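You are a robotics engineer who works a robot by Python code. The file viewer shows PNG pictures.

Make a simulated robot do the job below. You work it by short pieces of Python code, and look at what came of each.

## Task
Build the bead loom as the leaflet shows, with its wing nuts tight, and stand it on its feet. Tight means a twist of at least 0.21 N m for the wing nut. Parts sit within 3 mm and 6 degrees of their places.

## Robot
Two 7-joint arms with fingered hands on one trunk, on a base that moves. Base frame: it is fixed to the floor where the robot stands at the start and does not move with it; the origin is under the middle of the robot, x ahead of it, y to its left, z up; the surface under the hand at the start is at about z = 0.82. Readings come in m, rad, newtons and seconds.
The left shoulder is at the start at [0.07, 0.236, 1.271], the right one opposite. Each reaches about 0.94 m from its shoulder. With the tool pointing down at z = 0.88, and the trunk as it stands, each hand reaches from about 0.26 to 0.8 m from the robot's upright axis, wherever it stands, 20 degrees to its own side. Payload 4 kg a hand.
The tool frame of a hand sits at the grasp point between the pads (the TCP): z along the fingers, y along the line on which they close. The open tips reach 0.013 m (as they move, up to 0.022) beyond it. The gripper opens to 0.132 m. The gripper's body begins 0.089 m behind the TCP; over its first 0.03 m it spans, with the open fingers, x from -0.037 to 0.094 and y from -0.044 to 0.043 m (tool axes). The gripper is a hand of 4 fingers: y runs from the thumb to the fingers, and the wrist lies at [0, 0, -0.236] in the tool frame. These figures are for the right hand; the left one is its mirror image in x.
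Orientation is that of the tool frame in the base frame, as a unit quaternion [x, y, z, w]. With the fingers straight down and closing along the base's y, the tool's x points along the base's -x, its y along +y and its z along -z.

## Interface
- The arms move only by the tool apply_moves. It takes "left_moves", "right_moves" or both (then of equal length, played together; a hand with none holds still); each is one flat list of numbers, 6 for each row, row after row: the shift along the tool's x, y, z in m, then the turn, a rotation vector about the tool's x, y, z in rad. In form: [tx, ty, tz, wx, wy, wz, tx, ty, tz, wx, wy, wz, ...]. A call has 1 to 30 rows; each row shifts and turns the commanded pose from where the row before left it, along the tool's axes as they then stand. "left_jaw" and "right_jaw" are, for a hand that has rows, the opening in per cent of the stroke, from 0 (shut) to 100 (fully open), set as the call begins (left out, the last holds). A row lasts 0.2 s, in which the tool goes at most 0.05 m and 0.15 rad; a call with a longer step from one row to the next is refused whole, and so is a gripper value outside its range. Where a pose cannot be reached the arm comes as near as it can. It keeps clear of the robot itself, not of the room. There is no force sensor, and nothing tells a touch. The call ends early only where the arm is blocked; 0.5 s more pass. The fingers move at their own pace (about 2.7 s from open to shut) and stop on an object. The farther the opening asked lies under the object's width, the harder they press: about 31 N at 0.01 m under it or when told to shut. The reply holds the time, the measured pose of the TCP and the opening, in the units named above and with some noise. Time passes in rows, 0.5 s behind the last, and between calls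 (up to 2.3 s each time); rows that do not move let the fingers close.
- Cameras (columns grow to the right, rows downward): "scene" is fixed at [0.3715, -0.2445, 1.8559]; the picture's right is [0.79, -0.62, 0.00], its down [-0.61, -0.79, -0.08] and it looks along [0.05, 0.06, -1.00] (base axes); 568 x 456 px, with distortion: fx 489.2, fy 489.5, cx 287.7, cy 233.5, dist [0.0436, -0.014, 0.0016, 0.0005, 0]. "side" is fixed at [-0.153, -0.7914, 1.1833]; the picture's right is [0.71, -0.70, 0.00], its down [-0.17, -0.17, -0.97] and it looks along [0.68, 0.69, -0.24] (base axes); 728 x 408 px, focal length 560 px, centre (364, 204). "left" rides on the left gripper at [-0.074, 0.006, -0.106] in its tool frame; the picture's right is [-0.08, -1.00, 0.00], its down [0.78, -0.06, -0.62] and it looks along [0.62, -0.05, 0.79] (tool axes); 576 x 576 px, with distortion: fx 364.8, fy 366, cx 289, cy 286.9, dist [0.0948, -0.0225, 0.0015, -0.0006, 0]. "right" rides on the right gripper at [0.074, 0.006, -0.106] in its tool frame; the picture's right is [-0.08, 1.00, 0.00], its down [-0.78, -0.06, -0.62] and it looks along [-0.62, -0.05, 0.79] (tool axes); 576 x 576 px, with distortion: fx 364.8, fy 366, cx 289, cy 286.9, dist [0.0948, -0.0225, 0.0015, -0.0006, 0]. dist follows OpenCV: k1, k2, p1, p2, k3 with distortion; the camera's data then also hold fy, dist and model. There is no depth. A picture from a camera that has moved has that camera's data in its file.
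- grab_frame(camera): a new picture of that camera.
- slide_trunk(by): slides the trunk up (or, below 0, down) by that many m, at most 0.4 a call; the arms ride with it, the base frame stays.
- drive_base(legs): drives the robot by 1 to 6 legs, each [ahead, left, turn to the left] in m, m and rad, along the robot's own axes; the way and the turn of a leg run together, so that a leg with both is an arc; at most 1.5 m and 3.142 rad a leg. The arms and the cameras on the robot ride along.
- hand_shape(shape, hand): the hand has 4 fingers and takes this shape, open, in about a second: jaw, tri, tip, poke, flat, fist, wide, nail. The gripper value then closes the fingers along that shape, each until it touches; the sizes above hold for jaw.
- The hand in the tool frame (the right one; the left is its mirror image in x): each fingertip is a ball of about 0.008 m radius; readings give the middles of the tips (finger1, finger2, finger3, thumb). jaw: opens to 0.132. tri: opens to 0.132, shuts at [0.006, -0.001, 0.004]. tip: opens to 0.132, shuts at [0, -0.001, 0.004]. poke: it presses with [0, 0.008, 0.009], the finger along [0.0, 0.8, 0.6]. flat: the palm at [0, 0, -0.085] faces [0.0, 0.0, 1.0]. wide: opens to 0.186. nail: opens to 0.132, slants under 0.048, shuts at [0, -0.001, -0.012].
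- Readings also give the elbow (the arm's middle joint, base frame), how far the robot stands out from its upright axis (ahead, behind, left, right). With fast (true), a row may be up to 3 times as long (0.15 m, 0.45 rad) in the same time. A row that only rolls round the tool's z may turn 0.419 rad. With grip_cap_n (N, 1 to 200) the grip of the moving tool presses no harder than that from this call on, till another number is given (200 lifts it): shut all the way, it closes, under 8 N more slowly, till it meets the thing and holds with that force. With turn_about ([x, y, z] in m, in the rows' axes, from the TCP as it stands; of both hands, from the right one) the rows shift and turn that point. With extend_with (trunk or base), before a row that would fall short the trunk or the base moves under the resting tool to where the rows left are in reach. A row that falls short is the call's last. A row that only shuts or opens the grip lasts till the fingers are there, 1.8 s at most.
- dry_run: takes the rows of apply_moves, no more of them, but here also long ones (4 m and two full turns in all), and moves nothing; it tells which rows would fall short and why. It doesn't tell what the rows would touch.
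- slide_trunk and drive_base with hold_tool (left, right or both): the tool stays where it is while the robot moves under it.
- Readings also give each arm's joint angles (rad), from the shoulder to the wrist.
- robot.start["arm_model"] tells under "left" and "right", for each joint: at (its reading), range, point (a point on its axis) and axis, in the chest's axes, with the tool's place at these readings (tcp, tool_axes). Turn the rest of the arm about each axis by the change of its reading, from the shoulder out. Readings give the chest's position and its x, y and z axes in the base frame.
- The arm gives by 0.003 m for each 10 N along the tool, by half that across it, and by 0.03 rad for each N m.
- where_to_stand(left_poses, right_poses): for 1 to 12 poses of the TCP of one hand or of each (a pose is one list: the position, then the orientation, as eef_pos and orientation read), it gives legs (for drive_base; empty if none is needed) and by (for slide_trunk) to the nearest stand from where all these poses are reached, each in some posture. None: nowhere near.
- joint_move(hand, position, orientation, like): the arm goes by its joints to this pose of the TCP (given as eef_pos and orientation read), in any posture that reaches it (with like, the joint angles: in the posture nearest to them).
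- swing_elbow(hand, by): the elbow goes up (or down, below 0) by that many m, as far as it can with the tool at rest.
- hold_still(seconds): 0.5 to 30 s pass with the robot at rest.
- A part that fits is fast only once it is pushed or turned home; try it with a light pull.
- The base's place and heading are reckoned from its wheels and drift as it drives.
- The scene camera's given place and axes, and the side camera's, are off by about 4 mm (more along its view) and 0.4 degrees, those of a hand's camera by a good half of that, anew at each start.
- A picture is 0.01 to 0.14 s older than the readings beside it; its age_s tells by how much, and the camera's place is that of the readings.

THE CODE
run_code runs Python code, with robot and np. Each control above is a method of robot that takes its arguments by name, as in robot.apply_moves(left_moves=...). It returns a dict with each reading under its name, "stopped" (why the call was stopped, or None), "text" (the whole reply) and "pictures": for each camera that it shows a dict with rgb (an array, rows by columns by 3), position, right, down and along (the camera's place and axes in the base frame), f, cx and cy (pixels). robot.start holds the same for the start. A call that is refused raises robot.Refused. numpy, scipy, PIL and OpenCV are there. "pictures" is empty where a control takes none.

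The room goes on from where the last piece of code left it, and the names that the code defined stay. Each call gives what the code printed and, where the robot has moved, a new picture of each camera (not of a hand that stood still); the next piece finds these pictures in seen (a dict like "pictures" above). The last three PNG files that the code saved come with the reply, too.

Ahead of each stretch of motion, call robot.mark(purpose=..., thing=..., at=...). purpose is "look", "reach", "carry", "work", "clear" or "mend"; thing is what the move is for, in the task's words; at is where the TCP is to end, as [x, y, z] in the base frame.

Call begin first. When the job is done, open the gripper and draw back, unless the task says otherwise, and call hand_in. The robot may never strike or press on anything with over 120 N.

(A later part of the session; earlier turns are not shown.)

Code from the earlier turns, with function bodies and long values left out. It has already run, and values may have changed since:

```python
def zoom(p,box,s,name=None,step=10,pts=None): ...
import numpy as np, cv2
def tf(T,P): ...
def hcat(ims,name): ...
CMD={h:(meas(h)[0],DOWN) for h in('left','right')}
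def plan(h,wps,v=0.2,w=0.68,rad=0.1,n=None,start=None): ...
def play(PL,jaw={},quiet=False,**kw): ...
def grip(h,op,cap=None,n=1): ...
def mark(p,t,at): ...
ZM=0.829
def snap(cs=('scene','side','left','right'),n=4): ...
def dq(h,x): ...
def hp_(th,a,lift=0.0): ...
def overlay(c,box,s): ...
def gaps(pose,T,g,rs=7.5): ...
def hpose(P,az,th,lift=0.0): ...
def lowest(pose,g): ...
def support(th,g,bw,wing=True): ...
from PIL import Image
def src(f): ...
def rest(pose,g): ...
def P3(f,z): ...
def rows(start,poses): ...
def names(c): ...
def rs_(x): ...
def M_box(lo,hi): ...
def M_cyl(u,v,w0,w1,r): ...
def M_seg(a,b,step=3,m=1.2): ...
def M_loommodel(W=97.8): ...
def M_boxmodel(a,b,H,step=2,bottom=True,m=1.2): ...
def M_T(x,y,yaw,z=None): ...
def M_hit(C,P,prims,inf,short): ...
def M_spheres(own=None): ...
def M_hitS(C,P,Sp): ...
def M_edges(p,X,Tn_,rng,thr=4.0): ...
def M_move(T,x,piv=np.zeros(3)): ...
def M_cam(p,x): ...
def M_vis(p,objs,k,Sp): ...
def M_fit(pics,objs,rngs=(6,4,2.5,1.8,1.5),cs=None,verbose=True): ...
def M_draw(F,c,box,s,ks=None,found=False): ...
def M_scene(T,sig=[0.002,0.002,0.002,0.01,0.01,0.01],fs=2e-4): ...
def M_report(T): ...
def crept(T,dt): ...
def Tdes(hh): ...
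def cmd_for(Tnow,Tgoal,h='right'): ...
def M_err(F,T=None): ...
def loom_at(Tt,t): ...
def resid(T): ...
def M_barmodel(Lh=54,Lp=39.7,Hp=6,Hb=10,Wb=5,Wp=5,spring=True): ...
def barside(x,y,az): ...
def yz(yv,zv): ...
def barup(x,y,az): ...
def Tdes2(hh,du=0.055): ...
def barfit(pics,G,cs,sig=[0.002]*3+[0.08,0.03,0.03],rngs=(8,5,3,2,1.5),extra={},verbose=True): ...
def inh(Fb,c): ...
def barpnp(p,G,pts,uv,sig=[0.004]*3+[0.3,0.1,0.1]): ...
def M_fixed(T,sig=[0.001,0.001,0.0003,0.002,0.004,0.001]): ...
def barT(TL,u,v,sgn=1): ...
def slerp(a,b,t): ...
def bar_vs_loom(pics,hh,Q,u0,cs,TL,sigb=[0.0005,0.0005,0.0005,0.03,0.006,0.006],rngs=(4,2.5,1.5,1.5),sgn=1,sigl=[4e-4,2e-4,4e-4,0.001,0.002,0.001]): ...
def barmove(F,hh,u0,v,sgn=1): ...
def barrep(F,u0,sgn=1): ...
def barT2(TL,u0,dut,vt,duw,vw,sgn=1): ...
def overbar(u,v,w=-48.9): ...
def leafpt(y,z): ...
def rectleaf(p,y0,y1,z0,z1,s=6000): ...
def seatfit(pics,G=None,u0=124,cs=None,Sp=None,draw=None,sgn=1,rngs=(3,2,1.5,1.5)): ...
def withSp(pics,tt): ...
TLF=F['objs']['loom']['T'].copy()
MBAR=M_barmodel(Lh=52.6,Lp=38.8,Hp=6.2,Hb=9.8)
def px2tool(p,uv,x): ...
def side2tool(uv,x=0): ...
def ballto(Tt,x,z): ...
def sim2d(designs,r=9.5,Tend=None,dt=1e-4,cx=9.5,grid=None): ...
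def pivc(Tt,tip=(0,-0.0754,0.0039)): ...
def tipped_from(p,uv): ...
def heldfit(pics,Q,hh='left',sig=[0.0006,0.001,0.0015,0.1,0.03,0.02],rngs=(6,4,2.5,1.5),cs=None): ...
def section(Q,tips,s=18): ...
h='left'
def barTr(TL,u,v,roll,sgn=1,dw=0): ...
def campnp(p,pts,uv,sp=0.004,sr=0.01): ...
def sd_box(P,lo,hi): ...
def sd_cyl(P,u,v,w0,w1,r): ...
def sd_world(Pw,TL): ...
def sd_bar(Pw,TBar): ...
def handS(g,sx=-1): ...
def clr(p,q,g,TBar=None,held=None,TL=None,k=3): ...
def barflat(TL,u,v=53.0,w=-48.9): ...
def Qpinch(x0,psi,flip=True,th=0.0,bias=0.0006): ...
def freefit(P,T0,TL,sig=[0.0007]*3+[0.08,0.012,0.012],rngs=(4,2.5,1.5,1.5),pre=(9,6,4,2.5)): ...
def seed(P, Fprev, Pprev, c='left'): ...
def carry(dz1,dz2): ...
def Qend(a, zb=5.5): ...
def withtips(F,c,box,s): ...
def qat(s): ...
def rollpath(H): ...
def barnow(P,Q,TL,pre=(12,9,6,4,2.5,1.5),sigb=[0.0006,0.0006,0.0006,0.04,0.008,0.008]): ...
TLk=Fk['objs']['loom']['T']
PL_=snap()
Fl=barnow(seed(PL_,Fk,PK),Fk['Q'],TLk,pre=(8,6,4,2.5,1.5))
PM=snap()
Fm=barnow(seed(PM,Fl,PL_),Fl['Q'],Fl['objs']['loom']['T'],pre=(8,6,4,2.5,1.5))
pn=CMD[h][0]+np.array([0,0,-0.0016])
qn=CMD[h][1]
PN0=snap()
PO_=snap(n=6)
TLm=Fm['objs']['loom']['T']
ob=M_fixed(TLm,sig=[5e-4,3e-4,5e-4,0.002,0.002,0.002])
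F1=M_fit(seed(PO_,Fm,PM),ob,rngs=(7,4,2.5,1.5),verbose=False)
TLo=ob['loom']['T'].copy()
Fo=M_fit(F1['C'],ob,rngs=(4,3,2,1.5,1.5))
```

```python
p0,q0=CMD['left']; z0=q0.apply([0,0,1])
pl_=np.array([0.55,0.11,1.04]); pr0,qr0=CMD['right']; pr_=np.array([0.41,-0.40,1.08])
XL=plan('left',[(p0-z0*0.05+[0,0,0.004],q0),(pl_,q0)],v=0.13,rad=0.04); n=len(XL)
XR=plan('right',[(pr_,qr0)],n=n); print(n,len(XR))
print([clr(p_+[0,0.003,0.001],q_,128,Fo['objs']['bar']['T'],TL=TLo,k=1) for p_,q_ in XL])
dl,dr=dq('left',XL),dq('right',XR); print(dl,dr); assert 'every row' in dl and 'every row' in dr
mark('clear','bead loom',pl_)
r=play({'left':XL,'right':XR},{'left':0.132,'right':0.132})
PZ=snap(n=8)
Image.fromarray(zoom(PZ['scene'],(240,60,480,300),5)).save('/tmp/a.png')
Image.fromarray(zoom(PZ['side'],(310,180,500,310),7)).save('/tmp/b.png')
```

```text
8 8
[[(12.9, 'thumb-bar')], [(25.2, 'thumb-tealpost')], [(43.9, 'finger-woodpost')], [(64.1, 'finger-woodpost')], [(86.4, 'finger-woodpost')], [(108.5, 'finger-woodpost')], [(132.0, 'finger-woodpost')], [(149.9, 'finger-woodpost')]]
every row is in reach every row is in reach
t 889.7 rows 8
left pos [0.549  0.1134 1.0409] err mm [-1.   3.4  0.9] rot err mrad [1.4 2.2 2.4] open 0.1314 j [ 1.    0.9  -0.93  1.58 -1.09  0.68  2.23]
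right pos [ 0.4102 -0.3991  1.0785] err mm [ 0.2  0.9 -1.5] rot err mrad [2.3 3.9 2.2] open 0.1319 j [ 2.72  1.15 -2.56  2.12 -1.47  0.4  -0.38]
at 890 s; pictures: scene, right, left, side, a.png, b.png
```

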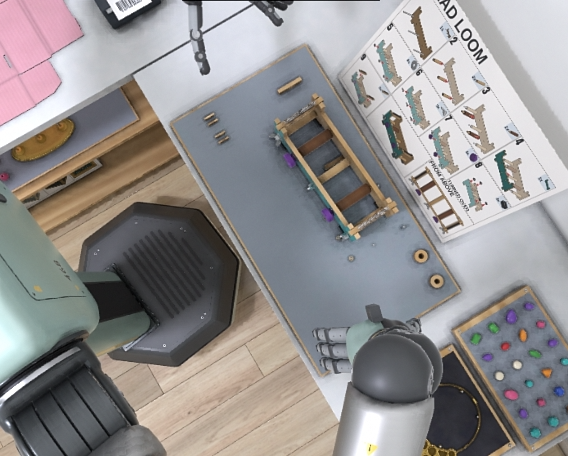

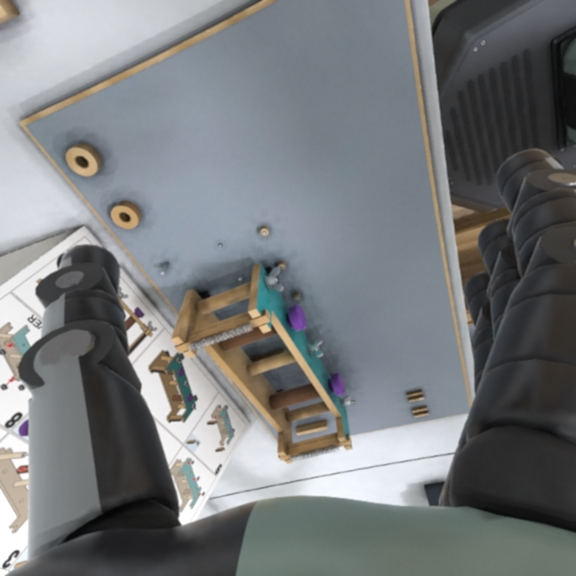

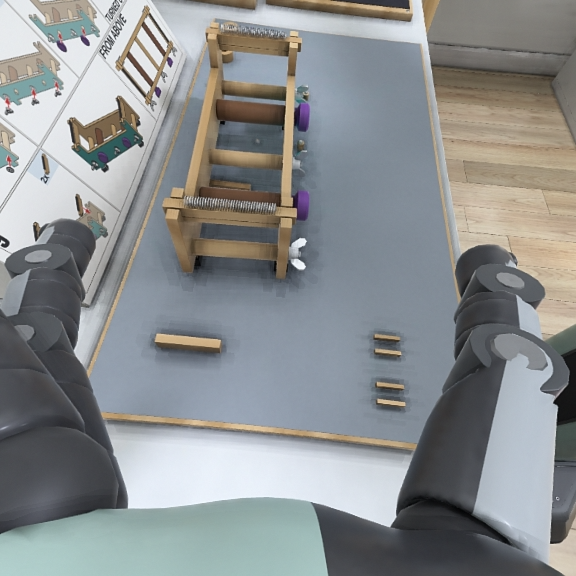

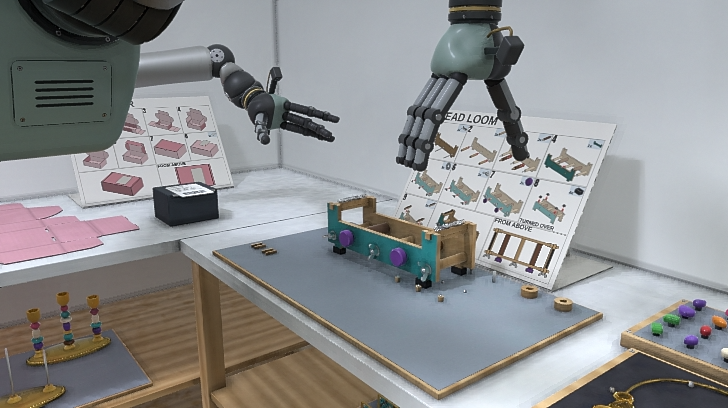

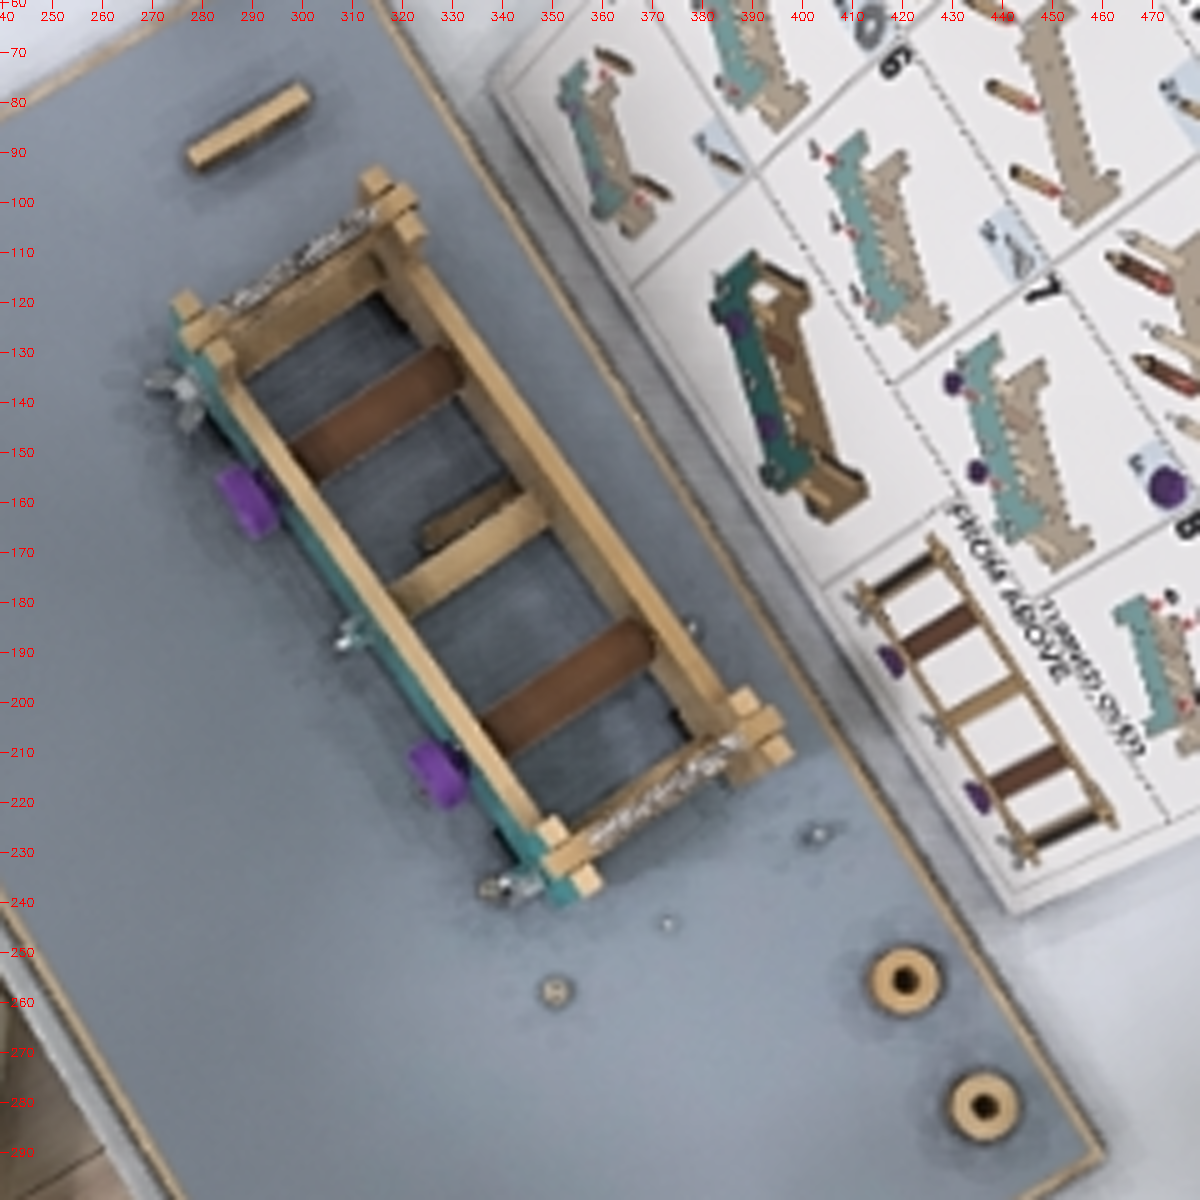

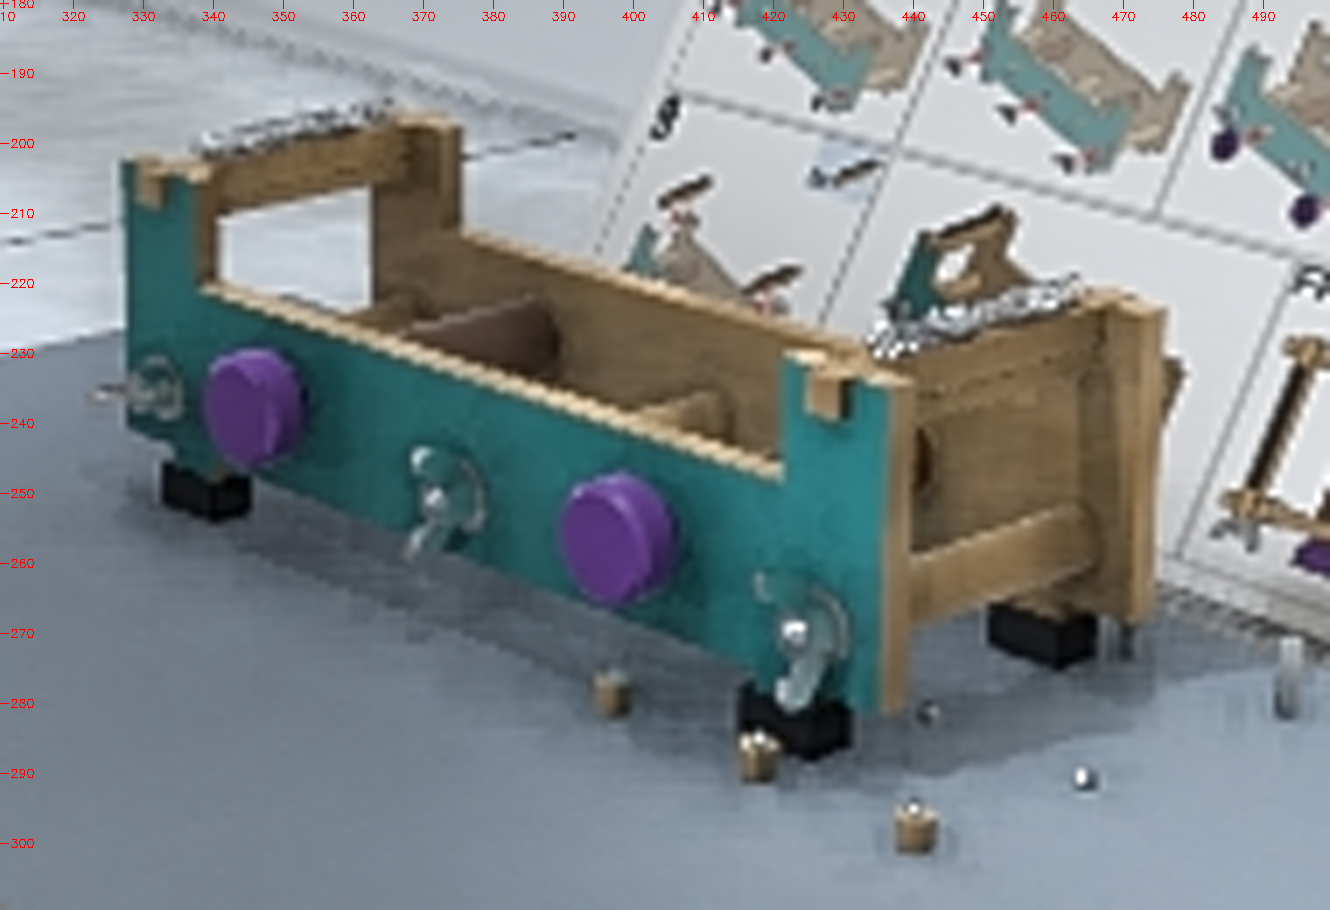

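```python
ob=M_fixed(TLo,sig=[0.001,0.0007,0.001,0.004,0.004,0.004]); ob['bar']=dict(T=barT(TLo,-124,68.3,1),m=MBAR,nofit=True,small=True); ob['bar2']=dict(T=barT(TLo,124,68.3,1),m=MBAR,nofit=True,small=True)
F1=M_fit(PZ,ob,rngs=(10,7,4,2.5,1.5),verbose=False); TLz=ob['loom']['T'].copy()
for k,u in (('bar',-124),('bar2',124)): ob[k]=dict(T=barT(TLz,u,68.3,1),m=MBAR,sig=[0.001,0.001,0.001,0.05,0.015,0.015],small=True)
Fz=M_fit(F1['C'],ob,rngs=(3,2,1.5,1.5))
for k,u in (('bar',-124),('bar2',124)): barrep(dict(objs=dict(loom=ob['loom'],bar=ob[k])),u,1)
TLz=ob['loom']['T']; print('up axis',np.round(TLz[:3,1],4),'tab bottoms over mat',np.round((tf(TLz,np.array([(u,-14,w) for u in(-110,110) for w in(-4.5,-93.3)])*1e-3)[:,2]-ZM)*1e3,1))
s0=robot.start['pictures']
hcat([zoom(s0['scene'],(0,0,568,456),1.3),zoom(PZ['scene'],(0,0,568,456),1.3)],'/tmp/a.png')
Image.fromarray(np.vstack([s0['side']['rgb'],PZ['side']['rgb']])).save('/tmp/b.png')
Image.fromarray(zoom(PZ['left'],(50,0,340,290),4)).save('/tmp/c.png')
```

```text
scene shift [ 0.   0.   0.   0.  -0.   0.1] {'loom': (564, 0.14), 'railL': (40, 0.22), 'railR': (24, 0.25), 'mat': (96, 0.16), 'bar': (147, 0.48), 'bar2': (144, 0.43)}
side shift [-0.  -0.1 -0.   0.1  0.1 -0.1] {'loom': (555, 0.22), 'mat': (53, 0.23), 'bar': (112, 0.3), 'bar2': (114, 0.34)}
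left shift [-0.   0.2 -0.7 -1.1 -0.3  0.3] {'loom': (607, 0.23), 'railL': (41, 0.13), 'railR': (26, 0.52), 'mat': (74, 0.3), 'bar': (128, 0.23), 'bar2': (123, 0.28)}
right shift [ 0.2 -0.7 -0.1  0.5  0.3  0.5] {'loom': (627, 0.3), 'railL': (41, 0.31), 'railR': (2, 0.88), 'mat': (60, 0.21), 'bar': (120, 0.45), 'bar2': (119, 0.41)}
teal end du 0.25 v 69.16 | wood end du 0.29 v 69.02 | dw -0.02 | roll 0.003
teal end du 0.15 v 68.78 | wood end du -0.25 v 68.76 | dw 0.53 | roll -0.001
up axis [-0.0034  0.0019  1.    ] tab bottoms over mat [2.  2.3 2.4 2.7]
at 890 s; pictures: a.png, b.png, c.png
```

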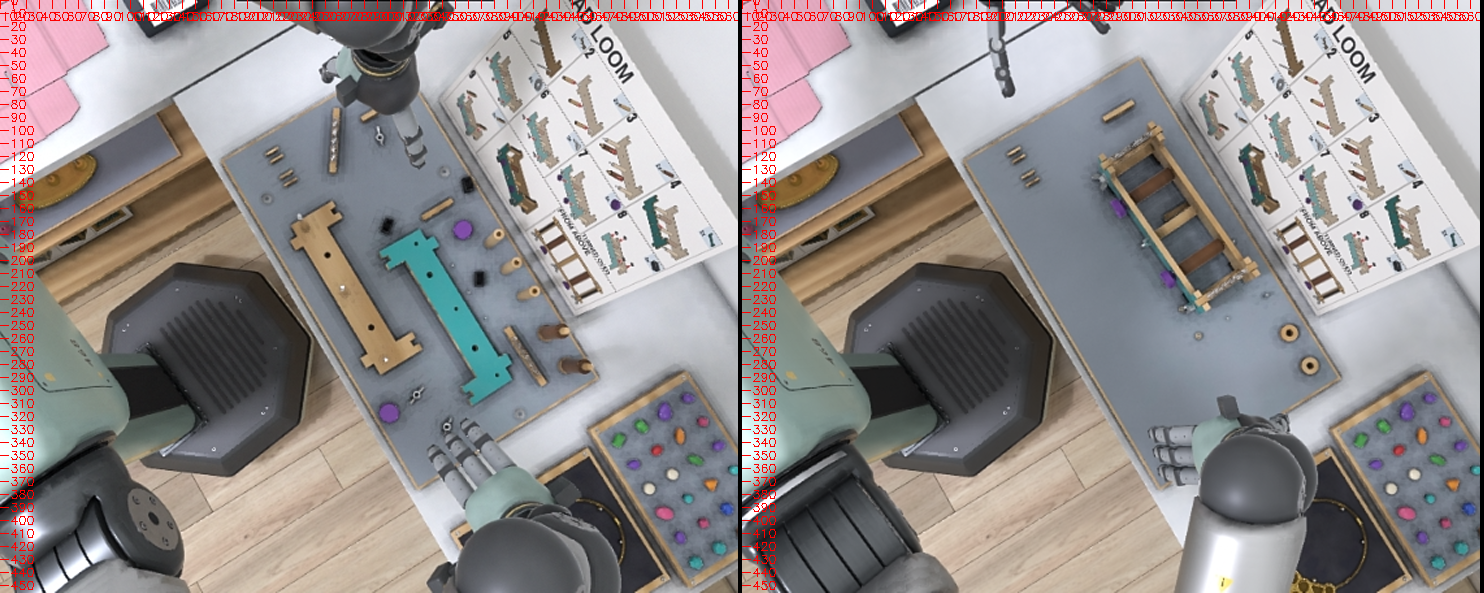

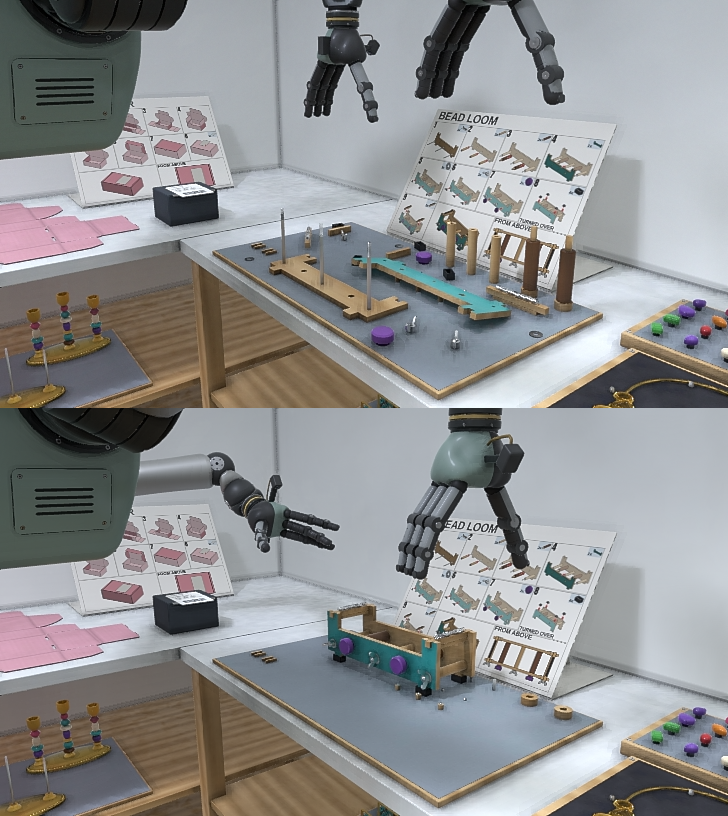

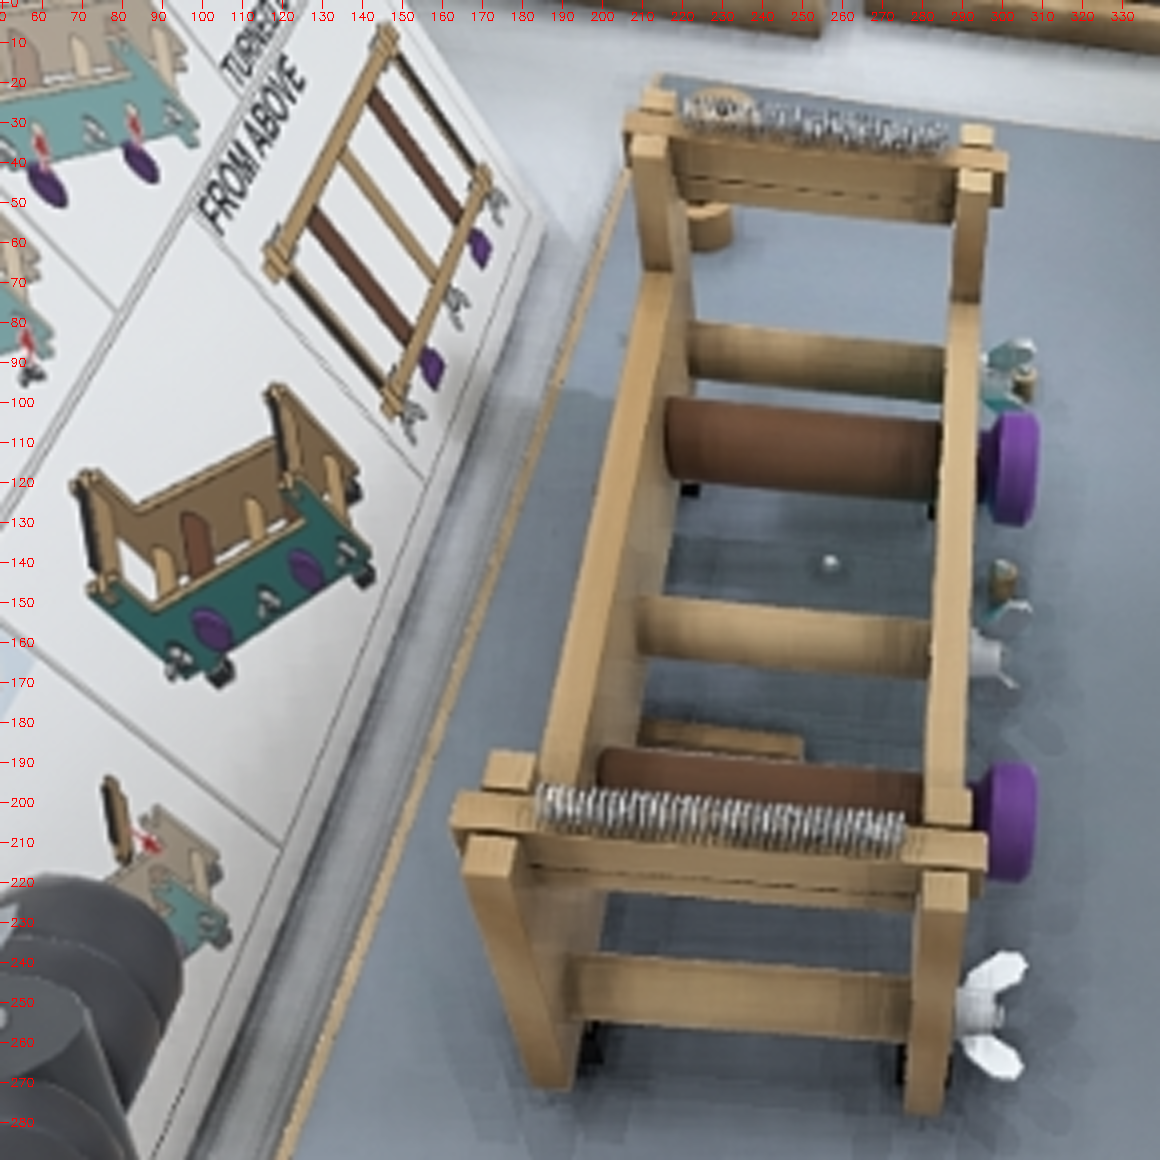

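Request:
hand_in()

```text
Handed in.
```

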